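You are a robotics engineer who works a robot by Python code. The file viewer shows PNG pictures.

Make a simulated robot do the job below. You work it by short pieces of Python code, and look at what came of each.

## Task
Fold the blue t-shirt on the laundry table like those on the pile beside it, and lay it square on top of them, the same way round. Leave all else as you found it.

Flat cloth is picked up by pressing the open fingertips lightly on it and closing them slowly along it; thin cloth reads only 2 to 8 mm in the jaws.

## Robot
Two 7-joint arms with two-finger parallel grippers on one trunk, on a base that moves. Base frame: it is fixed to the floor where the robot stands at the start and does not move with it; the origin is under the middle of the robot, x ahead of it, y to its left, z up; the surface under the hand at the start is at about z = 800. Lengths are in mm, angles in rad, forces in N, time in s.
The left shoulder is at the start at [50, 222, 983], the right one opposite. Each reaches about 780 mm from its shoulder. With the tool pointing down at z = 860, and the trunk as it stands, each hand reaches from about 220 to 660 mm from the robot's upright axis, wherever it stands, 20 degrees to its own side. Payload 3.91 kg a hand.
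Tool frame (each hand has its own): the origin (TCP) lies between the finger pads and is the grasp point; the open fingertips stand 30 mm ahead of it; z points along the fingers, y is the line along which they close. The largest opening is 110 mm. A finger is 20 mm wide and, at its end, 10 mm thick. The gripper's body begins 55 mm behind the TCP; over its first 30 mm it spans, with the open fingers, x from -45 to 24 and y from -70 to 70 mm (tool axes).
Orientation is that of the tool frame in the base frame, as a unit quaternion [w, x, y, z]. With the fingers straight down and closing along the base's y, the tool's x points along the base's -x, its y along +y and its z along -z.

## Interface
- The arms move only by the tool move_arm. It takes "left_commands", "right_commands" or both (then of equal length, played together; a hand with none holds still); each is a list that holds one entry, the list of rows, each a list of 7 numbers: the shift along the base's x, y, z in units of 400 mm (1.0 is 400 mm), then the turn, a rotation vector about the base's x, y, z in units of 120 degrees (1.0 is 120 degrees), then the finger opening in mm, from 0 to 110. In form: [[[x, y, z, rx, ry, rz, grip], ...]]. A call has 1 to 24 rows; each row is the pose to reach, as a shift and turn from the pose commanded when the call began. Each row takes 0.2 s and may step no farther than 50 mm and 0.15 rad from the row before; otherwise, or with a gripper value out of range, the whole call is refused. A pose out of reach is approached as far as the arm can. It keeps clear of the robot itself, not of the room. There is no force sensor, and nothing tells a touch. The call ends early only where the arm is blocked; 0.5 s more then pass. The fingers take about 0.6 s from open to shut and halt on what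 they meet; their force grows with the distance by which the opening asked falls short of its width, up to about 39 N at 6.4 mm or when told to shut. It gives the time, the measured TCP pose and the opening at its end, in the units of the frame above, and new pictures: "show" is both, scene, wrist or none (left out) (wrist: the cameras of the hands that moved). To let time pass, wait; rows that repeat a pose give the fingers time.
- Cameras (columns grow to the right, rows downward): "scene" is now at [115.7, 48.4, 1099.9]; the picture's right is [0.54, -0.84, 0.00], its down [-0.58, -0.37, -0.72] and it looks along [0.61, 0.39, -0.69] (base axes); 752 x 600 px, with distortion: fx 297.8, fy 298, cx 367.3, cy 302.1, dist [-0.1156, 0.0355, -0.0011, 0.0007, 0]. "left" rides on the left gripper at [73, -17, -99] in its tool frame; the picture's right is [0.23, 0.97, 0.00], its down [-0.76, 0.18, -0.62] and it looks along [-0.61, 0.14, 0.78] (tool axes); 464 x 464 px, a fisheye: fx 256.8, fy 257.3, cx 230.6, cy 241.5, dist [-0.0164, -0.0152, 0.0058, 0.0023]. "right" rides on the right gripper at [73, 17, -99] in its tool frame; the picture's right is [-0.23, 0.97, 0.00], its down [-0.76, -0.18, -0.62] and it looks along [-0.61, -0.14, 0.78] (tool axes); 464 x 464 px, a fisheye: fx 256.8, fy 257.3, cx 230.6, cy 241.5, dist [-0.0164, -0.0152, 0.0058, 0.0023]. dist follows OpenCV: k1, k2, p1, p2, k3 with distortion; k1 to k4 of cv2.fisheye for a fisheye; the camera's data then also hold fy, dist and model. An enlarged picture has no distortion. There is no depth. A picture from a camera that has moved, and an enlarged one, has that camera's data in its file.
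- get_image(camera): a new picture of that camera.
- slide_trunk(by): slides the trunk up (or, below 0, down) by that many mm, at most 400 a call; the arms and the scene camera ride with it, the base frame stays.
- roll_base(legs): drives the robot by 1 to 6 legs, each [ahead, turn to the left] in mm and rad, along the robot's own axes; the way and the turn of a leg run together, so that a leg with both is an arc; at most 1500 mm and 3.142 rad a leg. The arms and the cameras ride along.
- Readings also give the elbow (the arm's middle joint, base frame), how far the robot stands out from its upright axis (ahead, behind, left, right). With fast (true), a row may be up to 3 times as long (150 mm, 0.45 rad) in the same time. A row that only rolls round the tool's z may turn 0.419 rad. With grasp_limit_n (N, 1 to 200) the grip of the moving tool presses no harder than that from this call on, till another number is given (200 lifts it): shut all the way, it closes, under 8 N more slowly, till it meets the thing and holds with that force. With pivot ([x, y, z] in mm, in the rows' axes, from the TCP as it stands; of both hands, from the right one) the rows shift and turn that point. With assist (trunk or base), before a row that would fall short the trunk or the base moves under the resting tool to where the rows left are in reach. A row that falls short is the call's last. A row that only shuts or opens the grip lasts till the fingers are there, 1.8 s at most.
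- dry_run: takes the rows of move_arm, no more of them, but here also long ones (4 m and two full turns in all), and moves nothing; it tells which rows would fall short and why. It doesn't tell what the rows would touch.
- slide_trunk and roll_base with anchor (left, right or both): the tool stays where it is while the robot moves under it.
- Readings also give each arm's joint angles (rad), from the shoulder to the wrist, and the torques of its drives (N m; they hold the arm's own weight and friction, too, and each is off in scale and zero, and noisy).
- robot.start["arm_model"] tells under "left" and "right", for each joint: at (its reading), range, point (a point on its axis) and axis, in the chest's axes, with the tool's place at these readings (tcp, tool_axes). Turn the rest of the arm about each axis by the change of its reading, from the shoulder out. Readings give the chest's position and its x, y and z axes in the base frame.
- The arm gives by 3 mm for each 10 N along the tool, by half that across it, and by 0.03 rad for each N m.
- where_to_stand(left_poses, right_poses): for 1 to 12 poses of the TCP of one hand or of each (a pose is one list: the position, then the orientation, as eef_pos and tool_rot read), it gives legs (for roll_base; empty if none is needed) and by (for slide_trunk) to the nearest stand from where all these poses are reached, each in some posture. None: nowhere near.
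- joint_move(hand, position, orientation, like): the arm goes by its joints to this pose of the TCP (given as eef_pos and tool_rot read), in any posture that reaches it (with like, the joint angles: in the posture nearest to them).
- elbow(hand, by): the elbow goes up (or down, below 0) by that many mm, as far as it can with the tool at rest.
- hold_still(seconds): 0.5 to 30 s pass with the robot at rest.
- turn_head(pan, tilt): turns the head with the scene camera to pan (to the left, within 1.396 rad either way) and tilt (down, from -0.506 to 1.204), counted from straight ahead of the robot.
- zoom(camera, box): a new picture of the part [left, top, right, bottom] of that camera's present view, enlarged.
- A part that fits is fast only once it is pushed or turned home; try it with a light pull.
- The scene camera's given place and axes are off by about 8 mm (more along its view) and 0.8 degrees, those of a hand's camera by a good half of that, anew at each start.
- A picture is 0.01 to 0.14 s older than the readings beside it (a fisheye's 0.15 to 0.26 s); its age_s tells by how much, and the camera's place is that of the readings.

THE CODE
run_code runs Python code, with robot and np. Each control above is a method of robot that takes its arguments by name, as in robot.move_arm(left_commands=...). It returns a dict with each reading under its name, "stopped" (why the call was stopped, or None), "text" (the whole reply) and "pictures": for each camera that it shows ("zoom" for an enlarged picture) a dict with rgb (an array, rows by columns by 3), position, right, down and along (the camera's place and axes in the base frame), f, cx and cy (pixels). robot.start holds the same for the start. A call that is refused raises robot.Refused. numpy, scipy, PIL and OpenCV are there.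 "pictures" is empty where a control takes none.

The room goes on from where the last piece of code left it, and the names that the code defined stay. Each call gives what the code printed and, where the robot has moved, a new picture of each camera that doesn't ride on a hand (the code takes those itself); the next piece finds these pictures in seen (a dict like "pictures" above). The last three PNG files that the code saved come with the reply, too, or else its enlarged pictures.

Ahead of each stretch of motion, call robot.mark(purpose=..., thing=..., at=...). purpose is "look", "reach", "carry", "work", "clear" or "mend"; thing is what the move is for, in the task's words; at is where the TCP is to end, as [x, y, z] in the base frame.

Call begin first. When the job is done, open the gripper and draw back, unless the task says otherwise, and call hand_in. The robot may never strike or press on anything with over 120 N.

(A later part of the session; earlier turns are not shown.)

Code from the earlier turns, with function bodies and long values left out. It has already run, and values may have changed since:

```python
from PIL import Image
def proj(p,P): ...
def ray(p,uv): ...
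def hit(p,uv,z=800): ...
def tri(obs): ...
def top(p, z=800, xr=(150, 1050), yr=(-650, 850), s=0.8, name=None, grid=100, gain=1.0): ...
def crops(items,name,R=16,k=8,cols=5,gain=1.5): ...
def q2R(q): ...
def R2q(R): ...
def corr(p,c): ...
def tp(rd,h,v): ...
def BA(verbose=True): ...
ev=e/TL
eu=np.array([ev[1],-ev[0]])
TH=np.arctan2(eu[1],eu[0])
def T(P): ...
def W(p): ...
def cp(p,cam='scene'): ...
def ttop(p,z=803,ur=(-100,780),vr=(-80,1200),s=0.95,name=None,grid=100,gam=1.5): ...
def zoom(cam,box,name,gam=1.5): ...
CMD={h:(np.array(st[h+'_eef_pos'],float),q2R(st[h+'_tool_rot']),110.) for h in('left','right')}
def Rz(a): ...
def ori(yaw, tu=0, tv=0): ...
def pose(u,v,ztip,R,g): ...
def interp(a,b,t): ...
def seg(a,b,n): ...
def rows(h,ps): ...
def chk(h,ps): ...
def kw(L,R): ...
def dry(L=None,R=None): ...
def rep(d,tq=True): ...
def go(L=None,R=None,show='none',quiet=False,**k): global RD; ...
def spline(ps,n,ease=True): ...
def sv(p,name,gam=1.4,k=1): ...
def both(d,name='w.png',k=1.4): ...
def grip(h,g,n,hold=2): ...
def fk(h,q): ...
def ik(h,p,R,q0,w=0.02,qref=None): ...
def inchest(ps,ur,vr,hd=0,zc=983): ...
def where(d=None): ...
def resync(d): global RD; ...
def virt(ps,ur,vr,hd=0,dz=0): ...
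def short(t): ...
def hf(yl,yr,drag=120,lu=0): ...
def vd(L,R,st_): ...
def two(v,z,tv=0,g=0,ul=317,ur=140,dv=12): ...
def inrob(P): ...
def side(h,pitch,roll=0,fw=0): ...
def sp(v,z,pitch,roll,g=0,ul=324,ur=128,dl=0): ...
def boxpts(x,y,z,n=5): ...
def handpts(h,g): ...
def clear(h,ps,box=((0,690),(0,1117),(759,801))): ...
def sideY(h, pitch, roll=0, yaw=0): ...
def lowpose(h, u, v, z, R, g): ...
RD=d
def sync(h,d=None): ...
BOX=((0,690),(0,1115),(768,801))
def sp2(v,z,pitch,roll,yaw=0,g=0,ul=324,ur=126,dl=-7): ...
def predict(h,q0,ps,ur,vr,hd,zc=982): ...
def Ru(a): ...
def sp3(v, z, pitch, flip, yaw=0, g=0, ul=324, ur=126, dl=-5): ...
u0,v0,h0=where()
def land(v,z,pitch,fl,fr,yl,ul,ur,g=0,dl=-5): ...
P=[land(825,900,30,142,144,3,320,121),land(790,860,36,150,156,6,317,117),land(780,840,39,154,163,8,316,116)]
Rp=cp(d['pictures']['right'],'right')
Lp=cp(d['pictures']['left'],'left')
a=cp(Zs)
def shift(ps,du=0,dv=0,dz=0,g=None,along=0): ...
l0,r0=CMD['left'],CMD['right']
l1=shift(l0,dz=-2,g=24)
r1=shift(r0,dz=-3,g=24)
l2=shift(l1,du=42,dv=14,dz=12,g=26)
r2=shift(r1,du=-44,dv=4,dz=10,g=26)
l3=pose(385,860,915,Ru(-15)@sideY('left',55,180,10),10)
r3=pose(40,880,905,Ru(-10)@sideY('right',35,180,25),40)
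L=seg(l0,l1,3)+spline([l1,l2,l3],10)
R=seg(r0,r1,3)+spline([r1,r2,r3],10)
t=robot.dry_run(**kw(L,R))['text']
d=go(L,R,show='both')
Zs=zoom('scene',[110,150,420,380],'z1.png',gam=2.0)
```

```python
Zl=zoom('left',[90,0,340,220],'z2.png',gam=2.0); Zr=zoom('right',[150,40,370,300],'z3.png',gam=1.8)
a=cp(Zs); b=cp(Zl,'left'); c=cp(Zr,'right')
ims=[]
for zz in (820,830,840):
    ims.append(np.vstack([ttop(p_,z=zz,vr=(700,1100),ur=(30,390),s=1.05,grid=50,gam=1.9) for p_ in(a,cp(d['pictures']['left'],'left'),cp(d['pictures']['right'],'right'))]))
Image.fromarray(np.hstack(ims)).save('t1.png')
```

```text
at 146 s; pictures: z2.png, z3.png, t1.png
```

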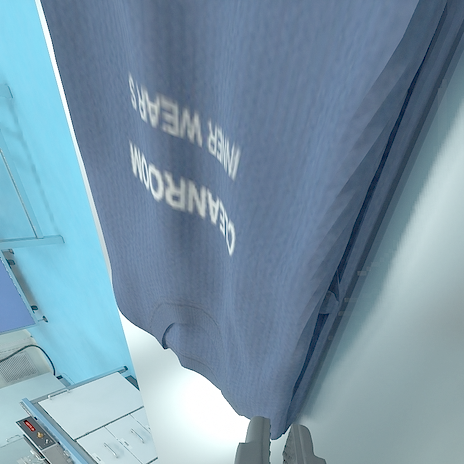

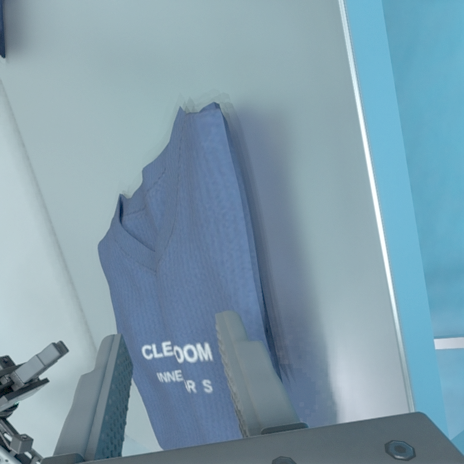

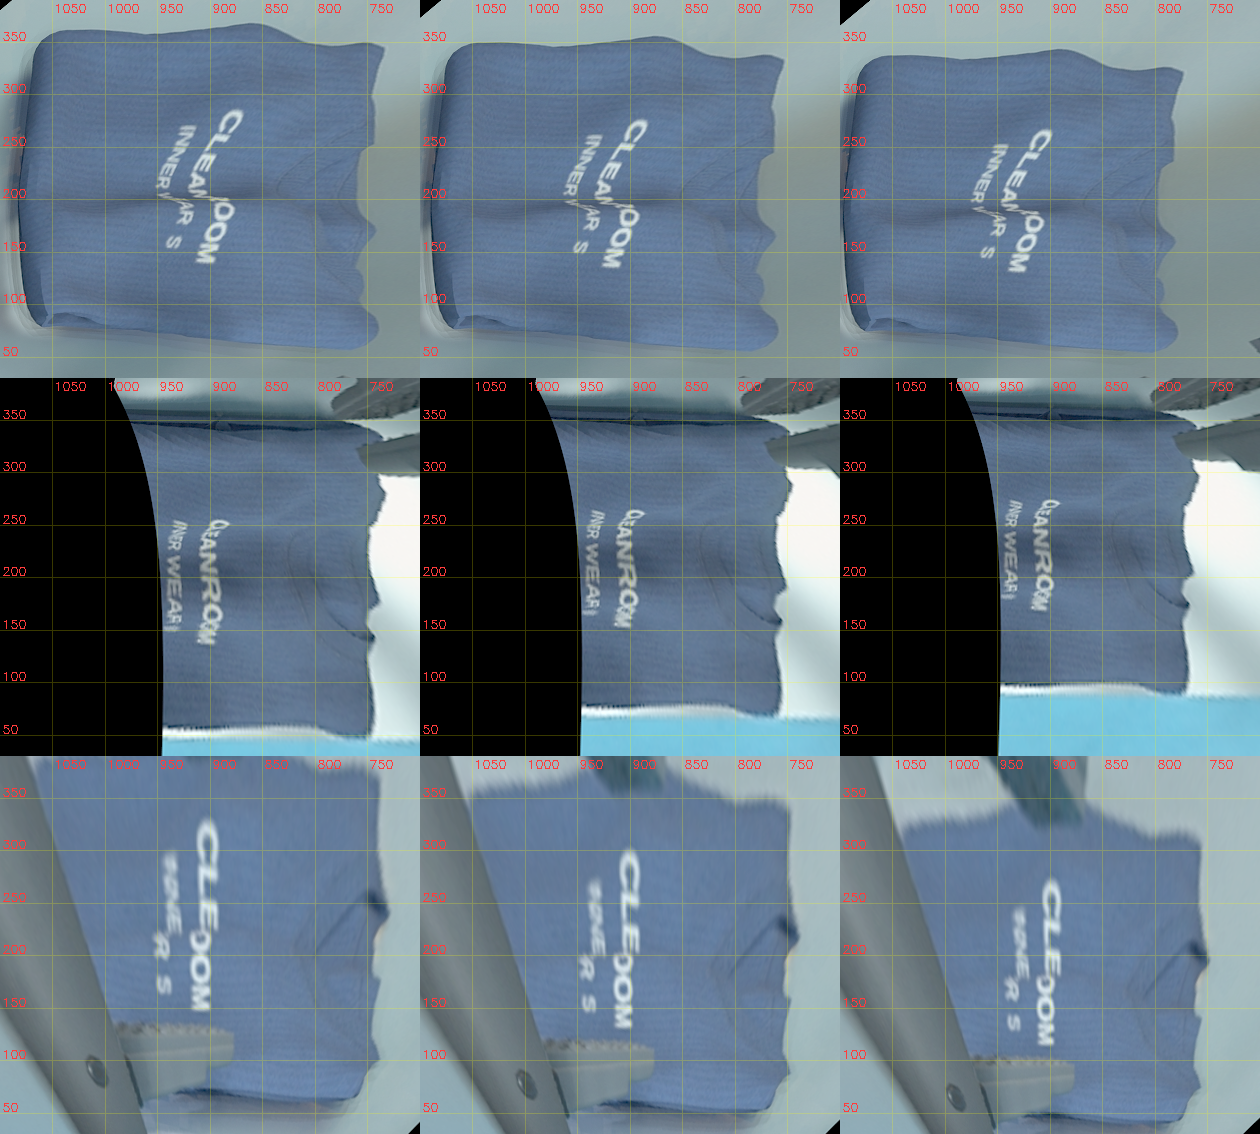

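```python
def fw(h,pitch,yaw=90): return sideY(h,pitch,180,yaw)
def fp(v,z,pitch,g=0,ul=315,ur=120,yl=90,yr=90): return pose(ul,v,z,fw('left',pitch,yl),g),pose(ur,v,z,fw('right',pitch,yr),g)
def pp(u,z,pitch,g=0,vl=262,vr=66): return pose(u,vl,z,Rz(np.pi/2)@fw('left',pitch),g),pose(u,vr,z,Rz(np.pi/2)@fw('right',pitch),g)
def seq(h,q,stages):
    out=[]
    for ps,st_,zc in stages:
        o=predict(h,q,ps,*st_,zc); q=o[-1][0]; x=o[-1]
        print(h,x[0].round(2),'maxerr',round(max(y[1] for y in o),1),'elbow',x[2].round(0),'wrist',x[3].round(0))
    return q
u0,v0,h0=where(); hd=np.degrees(h0)
stB=(u0-260*np.cos(h0),v0-260*np.sin(h0),hd); print(stB)
def back(ps): return (ps[0]-260*np.r_[np.cos(h0+TH),np.sin(h0+TH),0],ps[1],ps[2])
dl=[pose(212,1005,860,ori(-90),0),pose(212,1005,803,ori(-90),0),pose(212,1100,803,ori(-90),0),pose(240,1000,920,fw('left',50),60)]
A=[fp(1200,830,12,70),fp(1128,815,8,70),fp(1100,900,10),fp(1030,1050,10),fp(950,1170,8)]
for st_,zc in [((-150,290,0),982),((-220,215,0),982),((-220,215,0),1130),((-180,250,0),1130)]:
  print(st_,zc)
  for i,h in enumerate(('left','right')):
    first=[(spline([CMD[h]]+dl,20),(u0,v0,hd),982)] if h=='left' else []
    s0=back(dl[-1] if h=='left' else CMD[h])
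    a_=spline([s0]+[x[i] for x in A[:2]],12); b_=spline([x[i] for x in A[1:]],12)
    # hand pose relative to the base stays while driving
    pr_,Rr_=inchest(b_[-1],*stB,982); Q=Rz(TH+np.radians(st_[2])); c0=(W([st_[0],st_[1],zc])+Q@pr_,Q@Rr_,0)
    c_=spline([c0,pp(585,1165,5)[i]],8); e_=spline([pp(585,1165,5)[i],pp(450,1010,15)[i],pp(305,852,28)[i]],12); f_=spline([e_[-1],pp(250,860,28)[i]],4)
    stages=first+[(a_,stB,982),(b_,stB,982),(c_,st_,zc),(e_,st_,zc),(f_,st_,zc)]
    seq(h,RD[h+'_joint angles'],stages)
```

```text
(np.float64(-6.696547104956164), np.float64(1662.3663014948168), np.float64(-83.21164132292873))
(-150, 290, 0) 982
left [ 1.56  0.93 -1.09  2.35  1.22 -1.69  2.77] maxerr 0.0 elbow [ 500. 1217.  988.] wrist [ 240. 1141. 1089.]
left [ 0.43  1.03 -0.7   2.06 -0.22 -0.68  2.87] maxerr 3.7 elbow [ 476. 1585.  839.] wrist [ 315. 1346.  846.]
left [ 1.66  0.47 -0.84  1.04  0.75 -0.9   1.91] maxerr 0.0 elbow [ 373. 1386. 1021.] wrist [ 315. 1168. 1201.]
left [ 1.79 -0.18 -1.02  0.67  0.2  -0.99  2.48] maxerr 0.0 elbow [ 180.  442. 1055.] wrist [ 366.  262. 1184.]
left [ 1.12  0.11 -1.32  2.09  0.07 -1.99  2.92] maxerr 0.0 elbow [170. 527. 856.] wrist [111. 262. 955.]
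left [ 1.13  0.16 -1.38  2.24  0.08 -2.    2.99] maxerr 22.1 elbow [170. 539. 858.] wrist [ 75. 283. 951.]
right [ 1.43 -0.   -1.58  1.58 -2.85  1.67  2.99] maxerr 41.0 elbow [-167. 1296.  939.] wrist [ 121. 1314.  934.]
right [ 1.96 -0.34 -1.29  0.38 -2.69  1.02  2.58] maxerr 34.9 elbow [ -75. 1351. 1091.] wrist [ 120. 1168. 1201.]
right [ 1.79  0.56 -1.22  1.19 -2.5   0.87  2.36] maxerr 0.0 elbow [ 154.  -74. 1046.] wrist [ 366.   66. 1184.]
right [ 1.27  1.21 -1.37  2.5  -2.75  1.33  2.97] maxerr 8.8 elbow [  18. -204.  949.] wrist [120.  66. 956.]
right [ 0.9   1.13 -0.87  2.5  -2.6   1.47  2.75] maxerr 57.2 elbow [  18. -195.  904.] wrist [122.  65. 977.]
(-220, 215, 0) 982
left [ 1.56  0.93 -1.09  2.35  1.22 -1.69  2.77] maxerr 0.0 elbow [ 500. 1217.  988.] wrist [ 240. 1141. 1089.]
left [ 0.43  1.03 -0.7   2.06 -0.22 -0.68  2.87] maxerr 3.7 elbow [ 476. 1585.  839.] wrist [ 315. 1346.  846.]
left [ 1.66  0.47 -0.84  1.04  0.75 -0.9   1.91] maxerr 0.0 elbow [ 373. 1386. 1021.] wrist [ 315. 1168. 1201.]
left [ 1.89 -0.24 -0.98  0.14  0.38 -0.58  2.24] maxerr 10.4 elbow [  97.  351. 1082.] wrist [ 356.  267. 1178.]
left [ 1.11  0.39 -1.2   2.08  0.16 -1.71  2.82] maxerr 0.1 elbow [ 86. 534. 862.] wrist [111. 262. 955.]
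left [ 1.09  0.38 -1.22  2.26  0.15 -1.9   2.86] maxerr 0.0 elbow [ 85. 529. 858.] wrist [ 56. 262. 963.]
right [ 1.43 -0.   -1.58  1.58 -2.85  1.67  2.99] maxerr 41.0 elbow [-167. 1296.  939.] wrist [ 121. 1314.  934.]
right [ 1.96 -0.34 -1.29  0.38 -2.69  1.02  2.58] maxerr 34.9 elbow [ -75. 1351. 1091.] wrist [ 120. 1168. 1201.]
right [ 1.85  0.1  -1.21  0.5  -2.49  0.64  2.21] maxerr 0.0 elbow [ 115.  -19. 1070.] wrist [ 366.   66. 1184.]
right [ 1.3   0.82 -1.37  2.24 -2.78  1.46  2.96] maxerr 0.0 elbow [  39. -212.  927.] wrist [111.  66. 955.]
right [ 1.25  0.85 -1.32  2.44 -2.79  1.63  2.99] maxerr 0.0 elbow [  31. -218.  920.] wrist [ 56.  66. 963.]
(-220, 215, 0) 1130
left [ 1.56  0.93 -1.09  2.35  1.22 -1.69  2.77] maxerr 0.0 elbow [ 500. 1217.  988.] wrist [ 240. 1141. 1089.]
left [ 0.43  1.03 -0.7   2.06 -0.22 -0.68  2.87] maxerr 3.7 elbow [ 476. 1585.  839.] wrist [ 315. 1346.  846.]
left [ 1.66  0.47 -0.84  1.04  0.75 -0.9   1.91] maxerr 0.0 elbow [ 373. 1386. 1021.] wrist [ 315. 1168. 1201.]
left [ 1.49 -0.04 -1.    0.67 -0.03 -0.7   2.59] maxerr 0.0 elbow [ 127.  408. 1116.] wrist [ 366.  262. 1184.]
left [ 0.7   0.39 -1.22  1.9  -0.24 -1.41  2.85] maxerr 0.0 elbow [ 17. 533. 918.] wrist [111. 262. 955.]
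left [ 0.63  0.42 -1.27  2.08 -0.31 -1.56  2.86] maxerr 0.0 elbow [  0. 540. 908.] wrist [ 56. 262. 963.]
right [ 1.43 -0.   -1.58  1.58 -2.85  1.67  2.99] maxerr 41.0 elbow [-167. 1296.  939.] wrist [ 121. 1314.  934.]
right [ 1.96 -0.34 -1.29  0.38 -2.69  1.02  2.58] maxerr 34.9 elbow [ -75. 1351. 1091.] wrist [ 120. 1168. 1201.]
right [ 1.62  0.31 -1.45  0.91 -2.85  0.64  2.79] maxerr 0.0 elbow [ 119.  -79. 1146.] wrist [ 366.   66. 1184.]
right [ 1.14  0.8  -1.53  2.04 -2.85  1.23  2.99] maxerr 21.7 elbow [  32. -207. 1039.] wrist [ 140.   58. 1002.]
right [ 1.08  0.87 -1.47  2.24 -2.85  1.36  2.99] maxerr 27.9 elbow [  14. -222. 1035.] wrist [  91.   56. 1020.]
(-180, 250, 0) 1130
left [ 1.56  0.93 -1.09  2.35  1.22 -1.69  2.77] maxerr 0.0 elbow [ 500. 1217.  988.] wrist [ 240. 1141. 1089.]
left [ 0.43  1.03 -0.7   2.06 -0.22 -0.68  2.87] maxerr 3.7 elbow [ 476. 1585.  839.] wrist [ 315. 1346.  846.]
left [ 1.66  0.47 -0.84  1.04  0.75 -0.9   1.91] maxerr 0.0 elbow [ 373. 1386. 1021.] wrist [ 315. 1168. 1201.]
left [ 1.43 -0.01 -1.03  0.93 -0.06 -0.91  2.64] maxerr 0.0 elbow [ 166.  452. 1099.] wrist [ 366.  262. 1184.]
left [ 0.7   0.3  -1.33  1.94 -0.3  -1.55  2.9 ] maxerr 0.0 elbow [ 60. 543. 911.] wrist [111. 262. 955.]
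left [ 0.64  0.31 -1.39  2.1  -0.39 -1.71  2.9 ] maxerr 0.0 elbow [ 46. 543. 900.] wrist [ 56. 262. 963.]
right [ 1.43 -0.   -1.58  1.58 -2.85  1.67  2.99] maxerr 41.0 elbow [-167. 1296.  939.] wrist [ 121. 1314.  934.]
right [ 1.96 -0.34 -1.29  0.38 -2.69  1.02  2.58] maxerr 34.9 elbow [ -75. 1351. 1091.] wrist [ 120. 1168. 1201.]
right [ 1.65  0.53 -1.52  1.24 -2.85  0.74  2.88] maxerr 0.0 elbow [ 136. -106. 1152.] wrist [ 366.   66. 1184.]
right [ 1.1   0.98 -1.5   2.2  -2.85  1.22  2.99] maxerr 26.0 elbow [  34. -207. 1048.] wrist [ 144.   56. 1009.]
right [ 1.01  1.05 -1.43  2.4  -2.85  1.34  2.99] maxerr 33.0 elbow [  11. -221. 1046.] wrist [  96.   54. 1027.]
at 146 s; pictures: none, as the robot has not moved
```

```python
def fw(h,pitch,yaw=90): return sideY(h,pitch,0,yaw)
turn=np.radians(10); Lb=-250
def arc(u,v,h,s,t):
    if abs(t)<1e-6: return u+s*np.cos(h),v+s*np.sin(h),h
    r=s/t; return u+r*(np.sin(h+t)-np.sin(h)),v-r*(np.cos(h+t)-np.cos(h)),h+t
ub,vb,hb=arc(u0,v0,h0,Lb,turn); stB=(ub,vb,np.degrees(hb)); print(stB)
def ride(ps,a,b,za=982,zb=982):
    pr_,Rr_=inchest(ps,*a,za); Q=Rz(TH+np.radians(b[2])); return (W([b[0],b[1],zb])+Q@pr_,Q@Rr_,ps[2])
Rd=ori(-180)
dl=[pose(215,1002,865,ori(-165),0),pose(212,1005,803,Rd,0),pose(212,1100,803,Rd,0),pose(260,1040,880,fw('left',65),40),pose(330,950,890,fw('left',25,80),70)]
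dr=[pose(20,880,930,sideY('right',30,120,45),40),pose(40,900,920,sideY('right',25,60,65),60),pose(90,930,890,sideY('right',20,0,80),70)]
A=[fp(1190,825,12,70),fp(1128,815,8,70),fp(1100,900,10),fp(1050,1050,10),fp(1000,1170,8)]
for st_,zc in [((-200,235,0),982),((-200,235,0),1080)]:
  print(st_,zc)
  for i,h in enumerate(('left','right')):
    dd=[dl,dr][i]; ps=[]; 
    for a_,b_ in zip([CMD[h]]+dd,dd): ps+=seg(a_,b_,5)
    first=[(ps,(u0,v0,hd),982)]
    s0=ride(dd[-1],(u0,v0,hd),stB); print(T(s0[0]).round(0))
    a_=spline([s0]+[x[i] for x in A[:2]],12); b_=spline([x[i] for x in A[1:]],12)
    c0=ride(b_[-1],stB,st_,982,zc)
    c_=spline([c0,pp(585,1165,5)[i]],8); e_=spline([pp(585,1165,5)[i],pp(450,1010,15)[i],pp(305,852,28)[i]],12); f_=spline([e_[-1],pp(250,860,28)[i]],4)
    seq(h,RD[h+'_joint angles'],first+[(a_,stB,982),(b_,stB,982),(c_,st_,zc),(e_,st_,zc),(f_,st_,zc)])
```

```text
(np.float64(-26.97346068443747), np.float64(1648.6057501654138), np.float64(-73.21164132292873))
(-200, 235, 0) 982
[ 353. 1282.  903.]
left [ 1.18  1.47 -1.16  2.36  0.72 -0.74 -0.61] maxerr 0.0 elbow [ 548. 1369.  971.] wrist [ 365. 1146.  983.]
left [ 0.87  0.96 -1.17  1.93 -0.25 -0.62 -0.12] maxerr 0.0 elbow [ 466. 1591.  867.] wrist [ 315. 1346.  846.]
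left [ 1.83  0.51 -1.24  1.17  1.   -0.77 -1.04] maxerr 0.0 elbow [ 398. 1455. 1059.] wrist [ 315. 1218. 1201.]
left [ 1.92 -0.25 -1.32  0.18  0.64 -0.64 -0.8 ] maxerr 0.5 elbow [ 114.  364. 1084.] wrist [ 365.  262. 1184.]
left [ 1.45  0.38 -1.55  2.1   0.38 -1.71  0.04] maxerr 0.1 elbow [132. 550. 949.] wrist [111. 262. 955.]
left [ 1.45  0.35 -1.55  2.27  0.4  -1.9   0.11] maxerr 0.0 elbow [135. 539. 948.] wrist [ 56. 262. 963.]
[ 111. 1220.  900.]
right [ 1.5   0.27 -1.58  2.15 -2.85  1.82  0.08] maxerr 0.0 elbow [-216. 1032.  962.] wrist [  54. 1134.  965.]
right [ 1.69 -0.06 -2.15  1.7  -2.72  1.84  0.67] maxerr 0.0 elbow [-106. 1264. 1005.] wrist [ 120. 1346.  846.]
right [ 2.18  0.06 -1.77  1.11 -2.35  1.35 -0.17] maxerr 0.0 elbow [-152. 1301. 1150.] wrist [ 120. 1218. 1201.]
right [ 2.01  0.28 -1.75  0.78 -2.23  0.61 -0.62] maxerr 0.0 elbow [ 115.  -52. 1103.] wrist [ 366.   66. 1184.]
right [ 1.8   0.9  -1.93  2.33 -2.71  1.33  0.13] maxerr 0.0 elbow [  47. -208. 1021.] wrist [111.  66. 955.]
right [ 1.8   0.92 -1.9   2.5  -2.68  1.48  0.17] maxerr 7.7 elbow [  41. -213. 1020.] wrist [ 64.  69. 964.]
(-200, 235, 0) 1080
[ 353. 1282.  903.]
left [ 1.18  1.47 -1.16  2.36  0.72 -0.74 -0.61] maxerr 0.0 elbow [ 548. 1369.  971.] wrist [ 365. 1146.  983.]
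left [ 0.87  0.96 -1.17  1.93 -0.25 -0.62 -0.12] maxerr 0.0 elbow [ 466. 1591.  867.] wrist [ 315. 1346.  846.]
left [ 1.83  0.51 -1.24  1.17  1.   -0.77 -1.04] maxerr 0.0 elbow [ 398. 1455. 1059.] wrist [ 315. 1218. 1201.]
left [ 1.69 -0.   -1.36  0.73  0.29 -0.8  -0.41] maxerr 0.0 elbow [ 145.  436. 1120.] wrist [ 366.  262. 1184.]
left [ 1.17  0.39 -1.61  2.01  0.07 -1.62  0.04] maxerr 0.0 elbow [110. 550. 968.] wrist [111. 262. 955.]
left [ 1.14  0.37 -1.64  2.18  0.03 -1.81  0.07] maxerr 0.0 elbow [108. 546. 959.] wrist [ 56. 262. 963.]
[ 111. 1220.  900.]
right [ 1.5   0.27 -1.58  2.15 -2.85  1.82  0.08] maxerr 0.0 elbow [-216. 1032.  962.] wrist [  54. 1134.  965.]
right [ 1.69 -0.06 -2.15  1.7  -2.72  1.84  0.67] maxerr 0.0 elbow [-106. 1264. 1005.] wrist [ 120. 1346.  846.]
right [ 2.18  0.06 -1.77  1.11 -2.35  1.35 -0.17] maxerr 0.0 elbow [-152. 1301. 1150.] wrist [ 120. 1218. 1201.]
right [ 1.91  0.39 -1.86  1.03 -2.6   0.62 -0.17] maxerr 0.0 elbow [ 118.  -82. 1169.] wrist [ 366.   66. 1184.]
right [ 2.02  0.47 -2.56  2.22 -2.85  1.23  0.77] maxerr 7.0 elbow [ 101. -113. 1182.] wrist [115.  78. 966.]
right [ 2.03  0.47 -2.56  2.42 -2.85  1.42  0.82] maxerr 8.8 elbow [ 100. -112. 1185.] wrist [ 60.  81. 974.]
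at 146 s; pictures: none, as the robot has not moved
```

```python
a0=pose(212,1005,822,Rd,0); a1=pose(212,1005,806,Rd,0)
L=spline([CMD['left'],pose(280,960,905,ori(-135,-10),0),pose(216,1002,862,ori(-172),0),a0],20)+seg(a0,a1,4)
w1=pose(-10,890,925,sideY('right',28,70,60),60)
R=spline([CMD['right'],w1],24)
print(chk('left',L),chk('right',R))
t=robot.dry_run(**kw(L,R))['text']; print(t)
for h,ps in(('left',L),('right',R)):
    x=predict(h,RD[h+'_joint angles'],ps,u0,v0,np.degrees(h0))[-1]; print(h,x[0].round(2),round(x[1],1),x[2].round(0),x[3].round(0))
assert 'every row' in t and max(chk('left',L)[1],chk('right',R)[1])<0.149
robot.mark(purpose='reach',thing='folded blue t-shirt',at=list(map(float,a1[0])))
d=go(L,R,show='wrist'); both(d)
```

```text
(np.float64(19.5), 0.109) (np.float64(2.5), 0.079)
every row is in reach
left [ 1.43  0.66 -1.25  1.87  1.53 -1.83 -0.51] 0.0 [ 446. 1157.  954.] [ 212. 1005. 1026.]
right [ 0.88  0.56 -0.58  2.26 -2.54  1.52  0.26] 0.0 [-312. 1102.  830.] [-107. 1058. 1028.]
left tip [ 211.9 1002.4  806.1] err [ 0.5 -2.6  0.1] g 0.0 elbow [ 455. 1159.  994.] q [1.613, 0.695, -1.475, 1.868, 1.635, -1.681, -0.506] tq [10.82, 0.03, 4.92, -0.56, -0.15, -0.13, -0.1]
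right tip [-11.5 890.7 924.9] err [-1.6  0.3 -0.1] g 59.6 elbow [-315. 1101.  832.] q [0.894, 0.562, -0.595, 2.258, -2.527, 1.517, 0.276] tq [10.66, 1.11, 4.49, 0.21, -0.42, -0.56, 0.2]
t 151.3 stopped None chest [240.5, 920.5, 980.8] base [239.8, 921.6, -1.244]
at 152 s; pictures: scene, w.png
```

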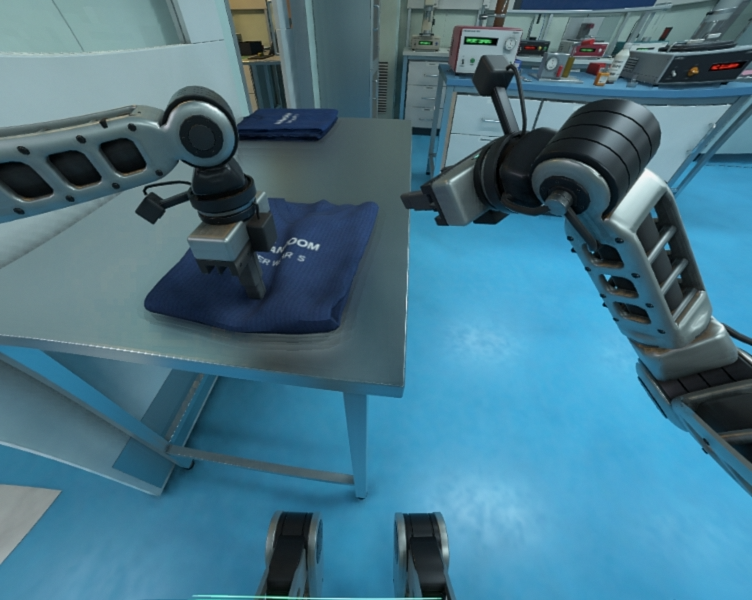

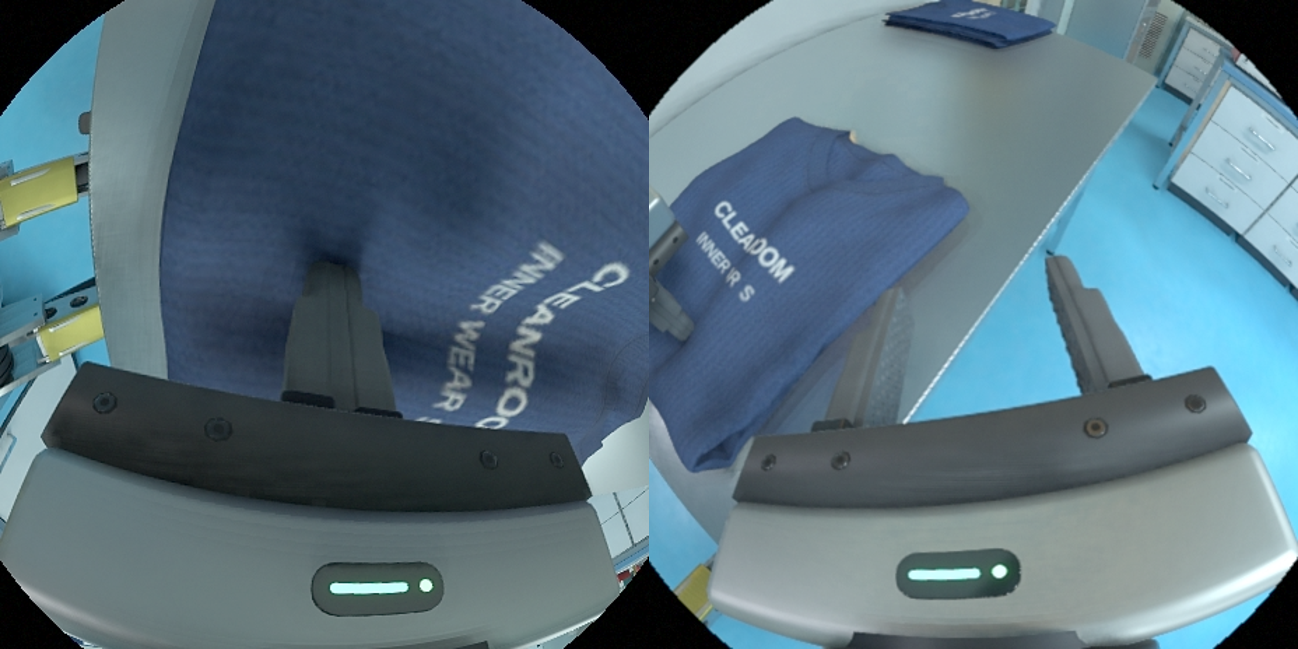

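```python
a1=pose(212,1006,801.5,Rd,0); a2=pose(212,1102,801.5,Rd,0)
L=seg(CMD['left'],a1,2)+spline([a1,a2],9)
w2=pose(10,900,915,sideY('right',24,10,72),70)
R=spline([CMD['right'],w2],11)
t=robot.dry_run(**kw(L,R))['text']; print(t,chk('right',R))
assert 'every row' in t and chk('right',R)[1]<0.149
robot.mark(purpose='work',thing='slide the folded blue t-shirt to the table end',at=list(map(float,a2[0])))
d=go(L,R,show='both'); both(d)
ttop(cp(d['pictures']['scene']),z=815,name='t1.png',grid=50,vr=(750,1250),ur=(0,450),s=1.6);
```

```text
every row is in reach (np.float64(3.4), 0.109)
left tip [ 211.2 1099.2  804.2] err [-0.2 -2.9  2.7] g 0.0 elbow [ 483. 1195.  994.] q [1.618, 0.848, -1.452, 2.265, 1.688, -1.67, -0.26] tq [6.85, -0.69, 2.65, 0.02, 0.47, -0.25, -0.11]
right tip [  8.4 902.3 915.7] err [-2.1  1.9  0.7] g 69.8 elbow [-312. 1078.  881.] q [1.136, 0.586, -1.033, 2.302, -2.786, 1.606, -0.297] tq [10.59, 0.97, 5.33, 0.56, -0.63, -0.23, 0.22]
t 154.3 stopped None chest [240.4, 920.6, 981.0] base [239.9, 921.6, -1.244]
at 154 s; pictures: scene, w.png, t1.png
```

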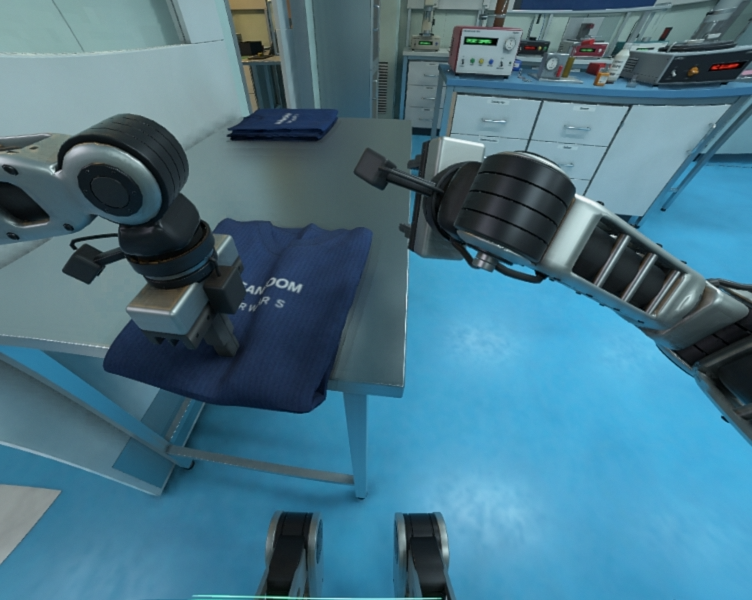

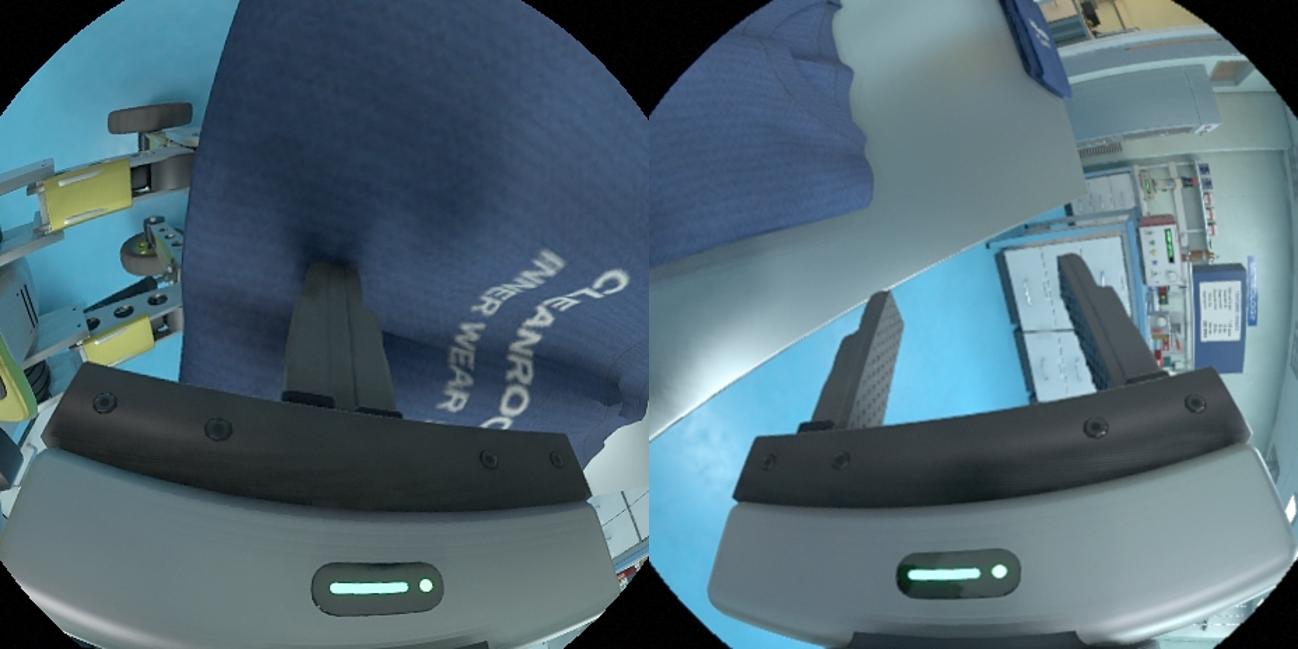

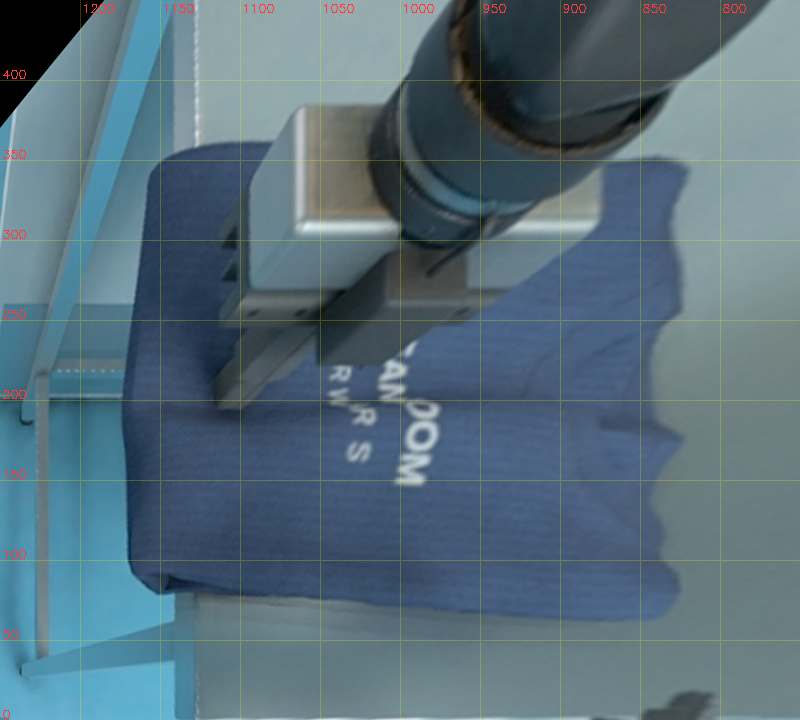

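```python
L=spline([CMD['left'],pose(216,1096,845,ori(-180,0,-4),5),pose(265,1035,885,fw('left',62),40),pose(320,945,890,fw('left',25,82),70)],16)
R=[CMD['right']]*6+spline([CMD['right'],pose(70,915,895,sideY('right',22,0,80),70)],10)
t=robot.dry_run(**kw(L,R))['text']; print(t,chk('left',L),chk('right',R))
assert 'every row' in t and max(chk('left',L)[1],chk('right',R)[1])<0.149
robot.mark(purpose='reach',thing='fold of the blue t-shirt',at=list(map(float,fp(1128,815,8)[1][0])))
d=go(L,R)
d=robot.roll_base(legs=[[-250,float(np.radians(10))]]); resync(d); rep(d); print(where(d),np.degrees(where(d)[2]))
Lp=robot.get_image(camera='left')['pictures']['left']; Rp=robot.get_image(camera='right')['pictures']['right']
Image.fromarray(np.hstack([sv(Lp,None,k=1.4),sv(Rp,None,k=1.4)])).save('w.png')
a=ttop(cp(Lp,'left'),z=810,vr=(800,1250),ur=(0,450),s=1.3,grid=50); b=ttop(cp(Rp,'right'),z=810,vr=(800,1250),ur=(0,450),s=1.3,grid=50)
Image.fromarray(np.hstack([a,b])).save('t1.png')
```

```text
every row is in reach (np.float64(19.1), 0.102) (np.float64(8.4), 0.022)
left tip [320.5 942.3 889.1] err [ 1.  -2.5 -0.9] g 70.4 elbow [ 546. 1351.  975.] q [1.433, 1.421, -1.426, 2.368, 0.637, -0.812, -0.492] tq [6.62, 2.58, 5.03, 0.66, -0.91, 0.27, -0.09]
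right tip [ 70.2 915.7 894.9] err [ 0.   0.7 -0.1] g 69.8 elbow [-241. 1040.  939.] q [1.407, 0.347, -1.442, 2.169, -2.866, 1.787, -0.07] tq [11.67, 0.56, 5.72, -0.16, -0.74, 0.09, 0.16]
t 158.0 stopped None chest [240.5, 920.4, 981.6] base [239.9, 921.6, -1.244]
left tip [ 346.1 1243.6  888.7] err [0. 0. 0.] g 70.4 elbow [ 499. 1685.  976.] q [1.435, 1.421, -1.426, 2.37, 0.639, -0.813, -0.492] tq [6.98, 1.47, 4.95, 0.37, -0.8, 0.36, -0.18]
right tip [ 103.1 1173.7  894.8] err [0. 0. 0.] g 69.8 elbow [-225. 1238.  936.] q [1.407, 0.349, -1.44, 2.169, -2.864, 1.784, -0.072] tq [11.71, 0.65, 5.38, -0.76, -0.82, 0.2, 0.17]
t 159.9 stopped None chest [139.4, 1149.1, 980.2] base [138.9, 1149.9, -1.076]
(np.float64(-27.564819366603643), np.float64(1648.441435274562), np.float64(-1.2843171170736762)) -73.58595036473089
at 160 s; pictures: scene, w.png, t1.png
```

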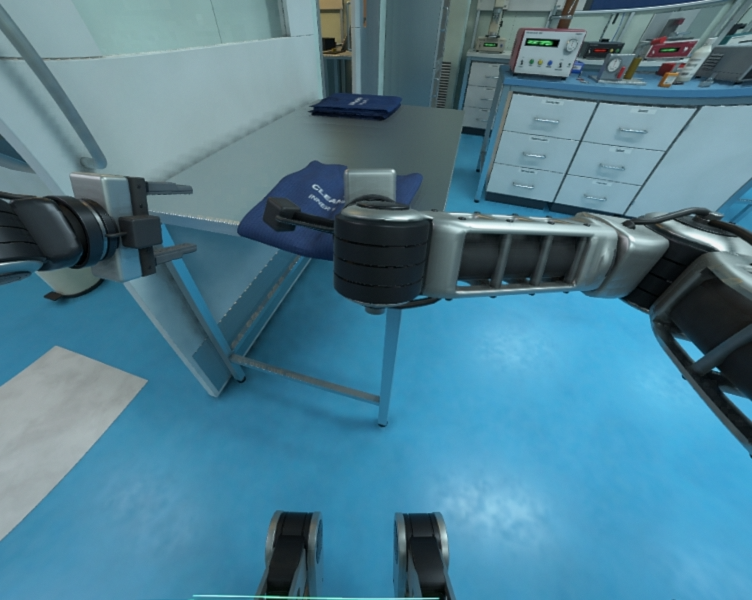

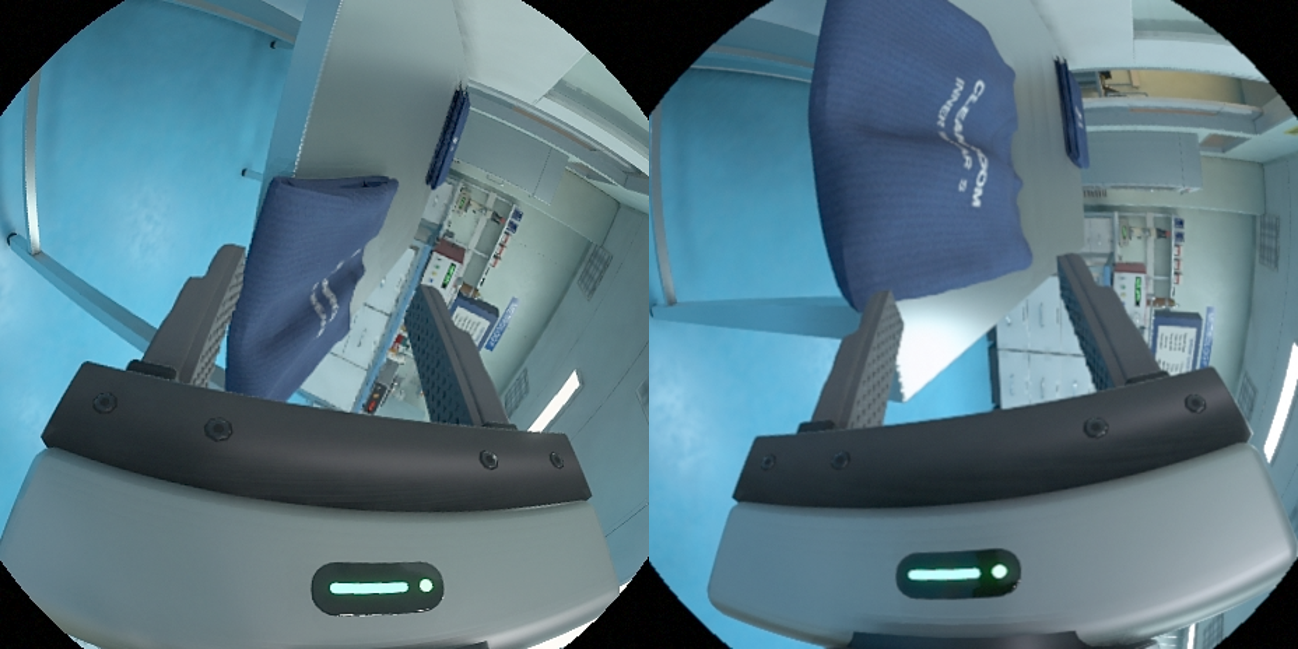

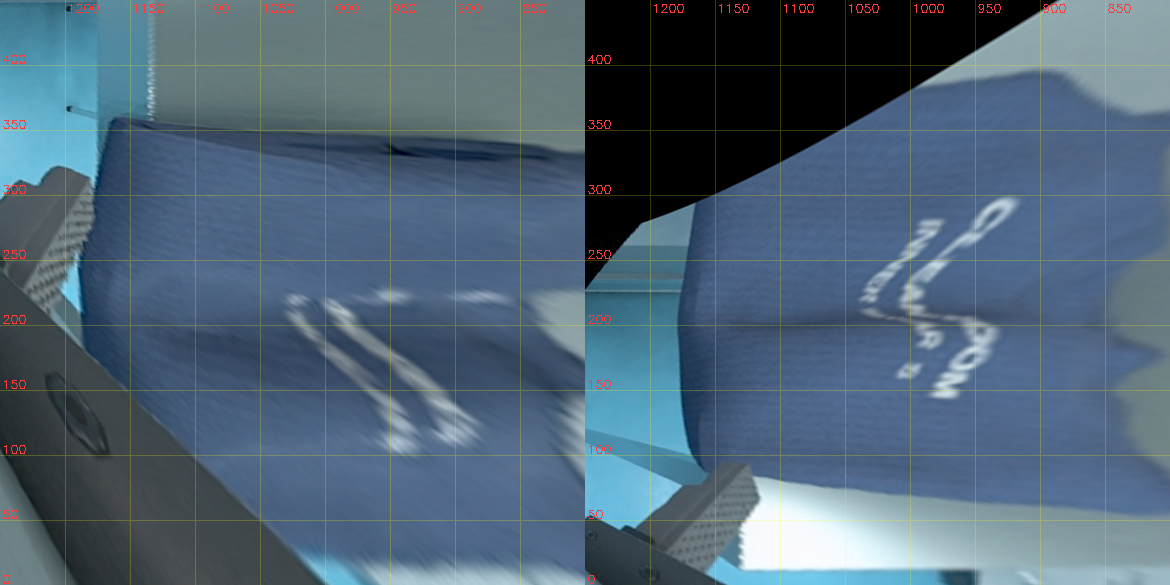

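```python
gl0=lowpose('left',316,1182,770,fw('left',6,88),70); gr0=lowpose('right',119,1188,770,fw('right',6,88),70)
L=spline([CMD['left'],lowpose('left',325,1215,800,fw('left',12,85),70),gl0],10); R=spline([CMD['right'],lowpose('right',114,1205,815,fw('right',14,82),70),gr0],10)
t=robot.dry_run(**kw(L,R))['text']; print(t,chk('left',L),chk('right',R))
u0,v0,h0=where()
for h,ps in(('left',L),('right',R)):
    x=predict(h,RD[h+'_joint angles'],ps,u0,v0,np.degrees(h0))[-1]; print(h,x[0].round(2),round(x[1],1),x[2].round(0),x[3].round(0))
assert 'every row' in t and min(min(clear(h,x,BOX).values()) for h,ps in(('left',L),('right',R)) for x in ps)>8
d=go(L,R,show='both'); both(d)
```

```text
every row is in reach (np.float64(14.1), 0.047) (np.float64(12.9), 0.051)
left [ 0.9   1.14 -1.36  2.08 -0.55 -0.64  0.21] 0.0 [ 483. 1627.  897.] [ 324. 1397.  828.]
right [ 1.66 -0.15 -2.18  1.8  -2.72  2.    0.76] 0.0 [ -85. 1275.  996.] [ 112. 1403.  828.]
left tip [ 313.8 1179.3  806.6] err [-2.2  0.5  1.8] g 70.4 elbow [ 487. 1627.  898.] q [0.925, 1.141, -1.379, 2.094, -0.538, -0.648, 0.211] tq [8.51, 6.79, 5.39, 3.65, -0.84, -0.35, -0.16]
right tip [ 118.8 1184.   805.9] err [-0.3 -0.4  1.1] g 69.8 elbow [ -84. 1274.  997.] q [1.662, -0.143, -2.166, 1.817, -2.717, 2.005, 0.757] tq [11.25, 1.7, 4.3, -1.48, -0.61, 0.96, 0.11]
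t 162.5 stopped None chest [139.9, 1148.6, 979.6] base [141.5, 1149.6, -1.071]
at 163 s; pictures: scene, w.png
```

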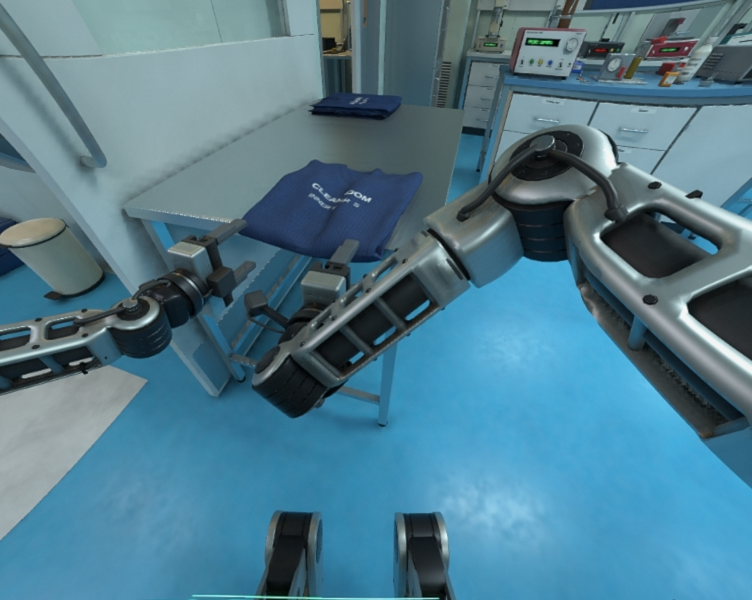

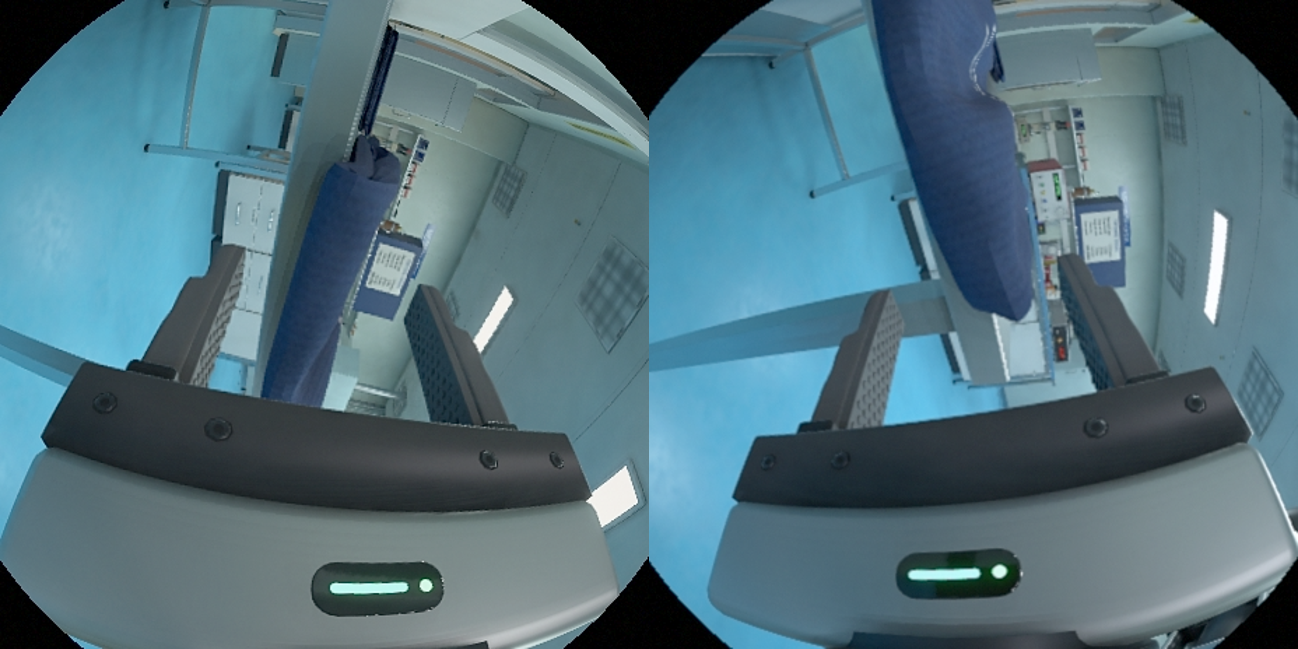

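```python
Lp=robot.get_image(camera='left'); Rp=robot.get_image(camera='right')
print(Lp['text'][:400])
Lp=Lp['pictures']['left']; Rp=Rp['pictures']['right']
Zs=zoom('scene',[220,140,440,300],'z1.png',gam=1.8)
a=cp(Zs); b=cp(Lp,'left'); c=cp(Rp,'right')
print('far corner',[T(tri([(cp(RD['pictures']['scene']),(240,232)),(b,uv)])[0]).round(0) for uv in [(330/1.4,165/1.4),(360/1.4,178/1.4)]])
print('near corner',[T(tri([(cp(RD['pictures']['scene']),(380,260)),(c,uv)])[0]).round(0) for uv in [((975-649)/1.4,308/1.4),((1015-649)/1.4,318/1.4)]])
# the table's end face and the fold's underside, cut with planes v=const
for nm,p_,uvs in (('left',b,[(330,165),(300,270),(398,180),(350,300)]),('right',c,[(975-649,308),(935-649,250),(1030-649,300),(1015-649,200)])):
    for uv in uvs:
        r_=ray(p_,np.array(uv)/1.4); print(nm,uv,[T(p_['position']+r_*(vv-T(p_['position'])[1])/(r_[:2]@ev)).round(0) for vv in (1150,1120)])
Image.fromarray(np.hstack([sv(Lp,None,k=1.4),sv(Rp,None,k=1.4)])).save('w.png')
```

```text
taken
far corner [array([ 355., 1141.,  795.]), array([ 351., 1148.,  805.])]
near corner [array([  84., 1140.,  791.]), array([  82., 1159.,  811.])]
left (330, 165) [array([ 356., 1150.,  794.]), array([ 350., 1120.,  793.])]
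left (300, 270) [array([ 302., 1150.,  792.]), array([ 285., 1120.,  790.])]
left (398, 180) [array([ 358., 1150.,  823.]), array([ 352., 1120.,  828.])]
left (350, 300) [array([ 292., 1150.,  820.]), array([ 273., 1120.,  823.])]
right (326, 308) [array([  91., 1150.,  795.]), array([  73., 1120.,  788.])]
right (286, 250) [array([ 128., 1150.,  783.]), array([ 117., 1120.,  774.])]
right (381, 300) [array([  92., 1150.,  825.]), array([  74., 1120.,  824.])]
right (366, 200) [array([ 146., 1150.,  827.]), array([ 138., 1120.,  825.])]
at 163 s; pictures: z1.png, w.png
```

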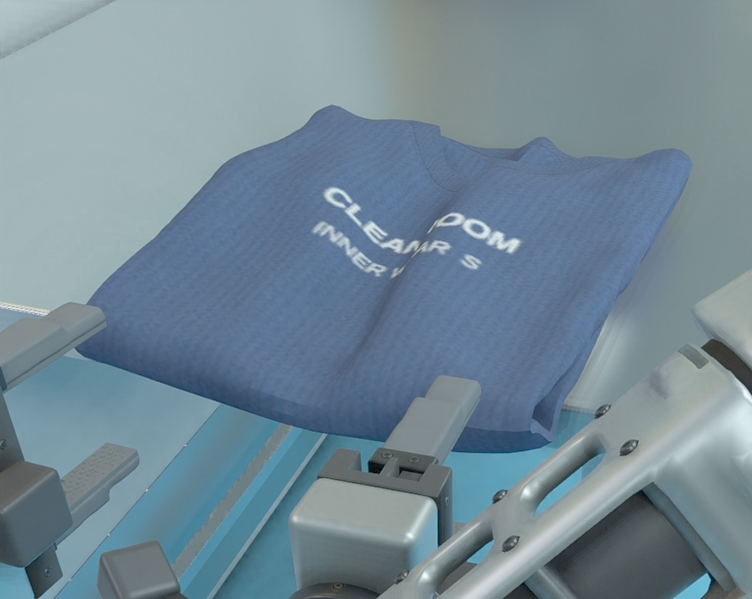

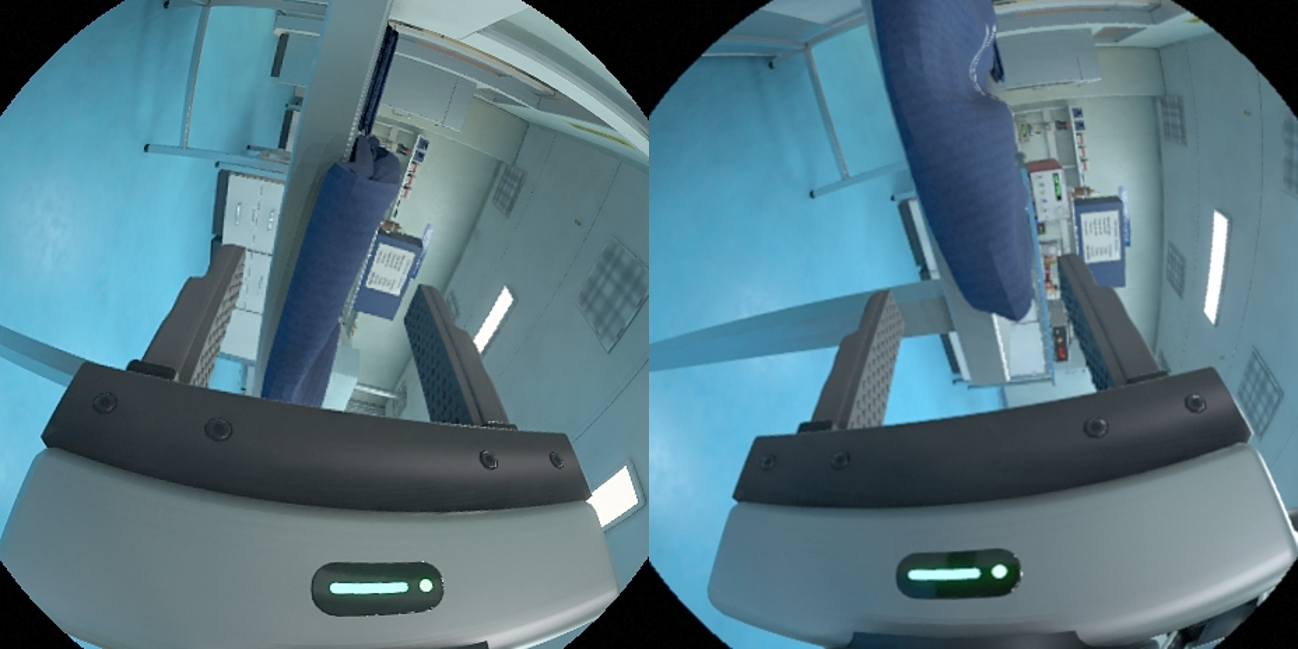

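```python
Rl_=fw('left',6,90); Rr_=fw('right',6,88)
il=lowpose('left',318,1125,770,Rl_,72); ir=lowpose('right',119,1131,769,Rr_,72)
cl=pose(318,1122,807,Rl_,0); cr=pose(119,1128,807,Rr_,0)
L=spline([CMD['left'],il],5)+seg(il,cl,8)+[cl]; R=spline([CMD['right'],ir],5)+seg(ir,cr,8)+[cr]
print([min(clear('left',x,BOX).values()) for x in L],[min(clear('right',x,BOX).values()) for x in R])
t=robot.dry_run(**kw(L,R))['text']; print(t,chk('left',L),chk('right',R))
assert 'every row' in t and min(min(clear(h,x,BOX).values()) for h,ps in(('left',L),('right',R)) for x in ps)>=5
robot.mark(purpose='reach',thing='fold of the blue t-shirt',at=list(map(float,cr[0])))
d=go(L,R,show='both'); both(d)
Zs=zoom('scene',[220,140,440,300],'z1.png',gam=1.8)
```

```text
[58.0, 45.0, 31.0, 19.0, 10.0, 10.0, 9.0, 9.0, 8.0, 8.0, 8.0, 8.0, 8.0, 8.0] [64.0, 51.0, 37.0, 25.0, 16.0, 15.0, 15.0, 15.0, 14.0, 14.0, 13.0, 13.0, 13.0, 13.0]
every row is in reach (np.float64(13.9), 0.009) (np.float64(13.9), 0.0)
left tip [ 318.  1123.8  807.2] err [-0.4  1.8  0.2] g 7.9 elbow [ 474. 1579.  888.] q [1.0, 0.977, -1.382, 1.899, -0.45, -0.63, 0.148] tq [9.98, 5.2, 5.64, 2.84, -0.74, -0.3, -0.13]
right tip [ 118.7 1128.6  808.4] err [-0.5  0.5  1.4] g 7.5 elbow [ -88. 1274. 1031.] q [1.784, -0.152, -2.304, 1.712, -2.623, 1.778, 0.834] tq [12.89, 1.79, 3.53, -2.91, -0.55, 1.05, 0.19]
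t 171.9 stopped None chest [140.0, 1149.5, 981.1] base [141.5, 1149.6, -1.071]
at 172 s; pictures: scene, w.png, z1.png
```

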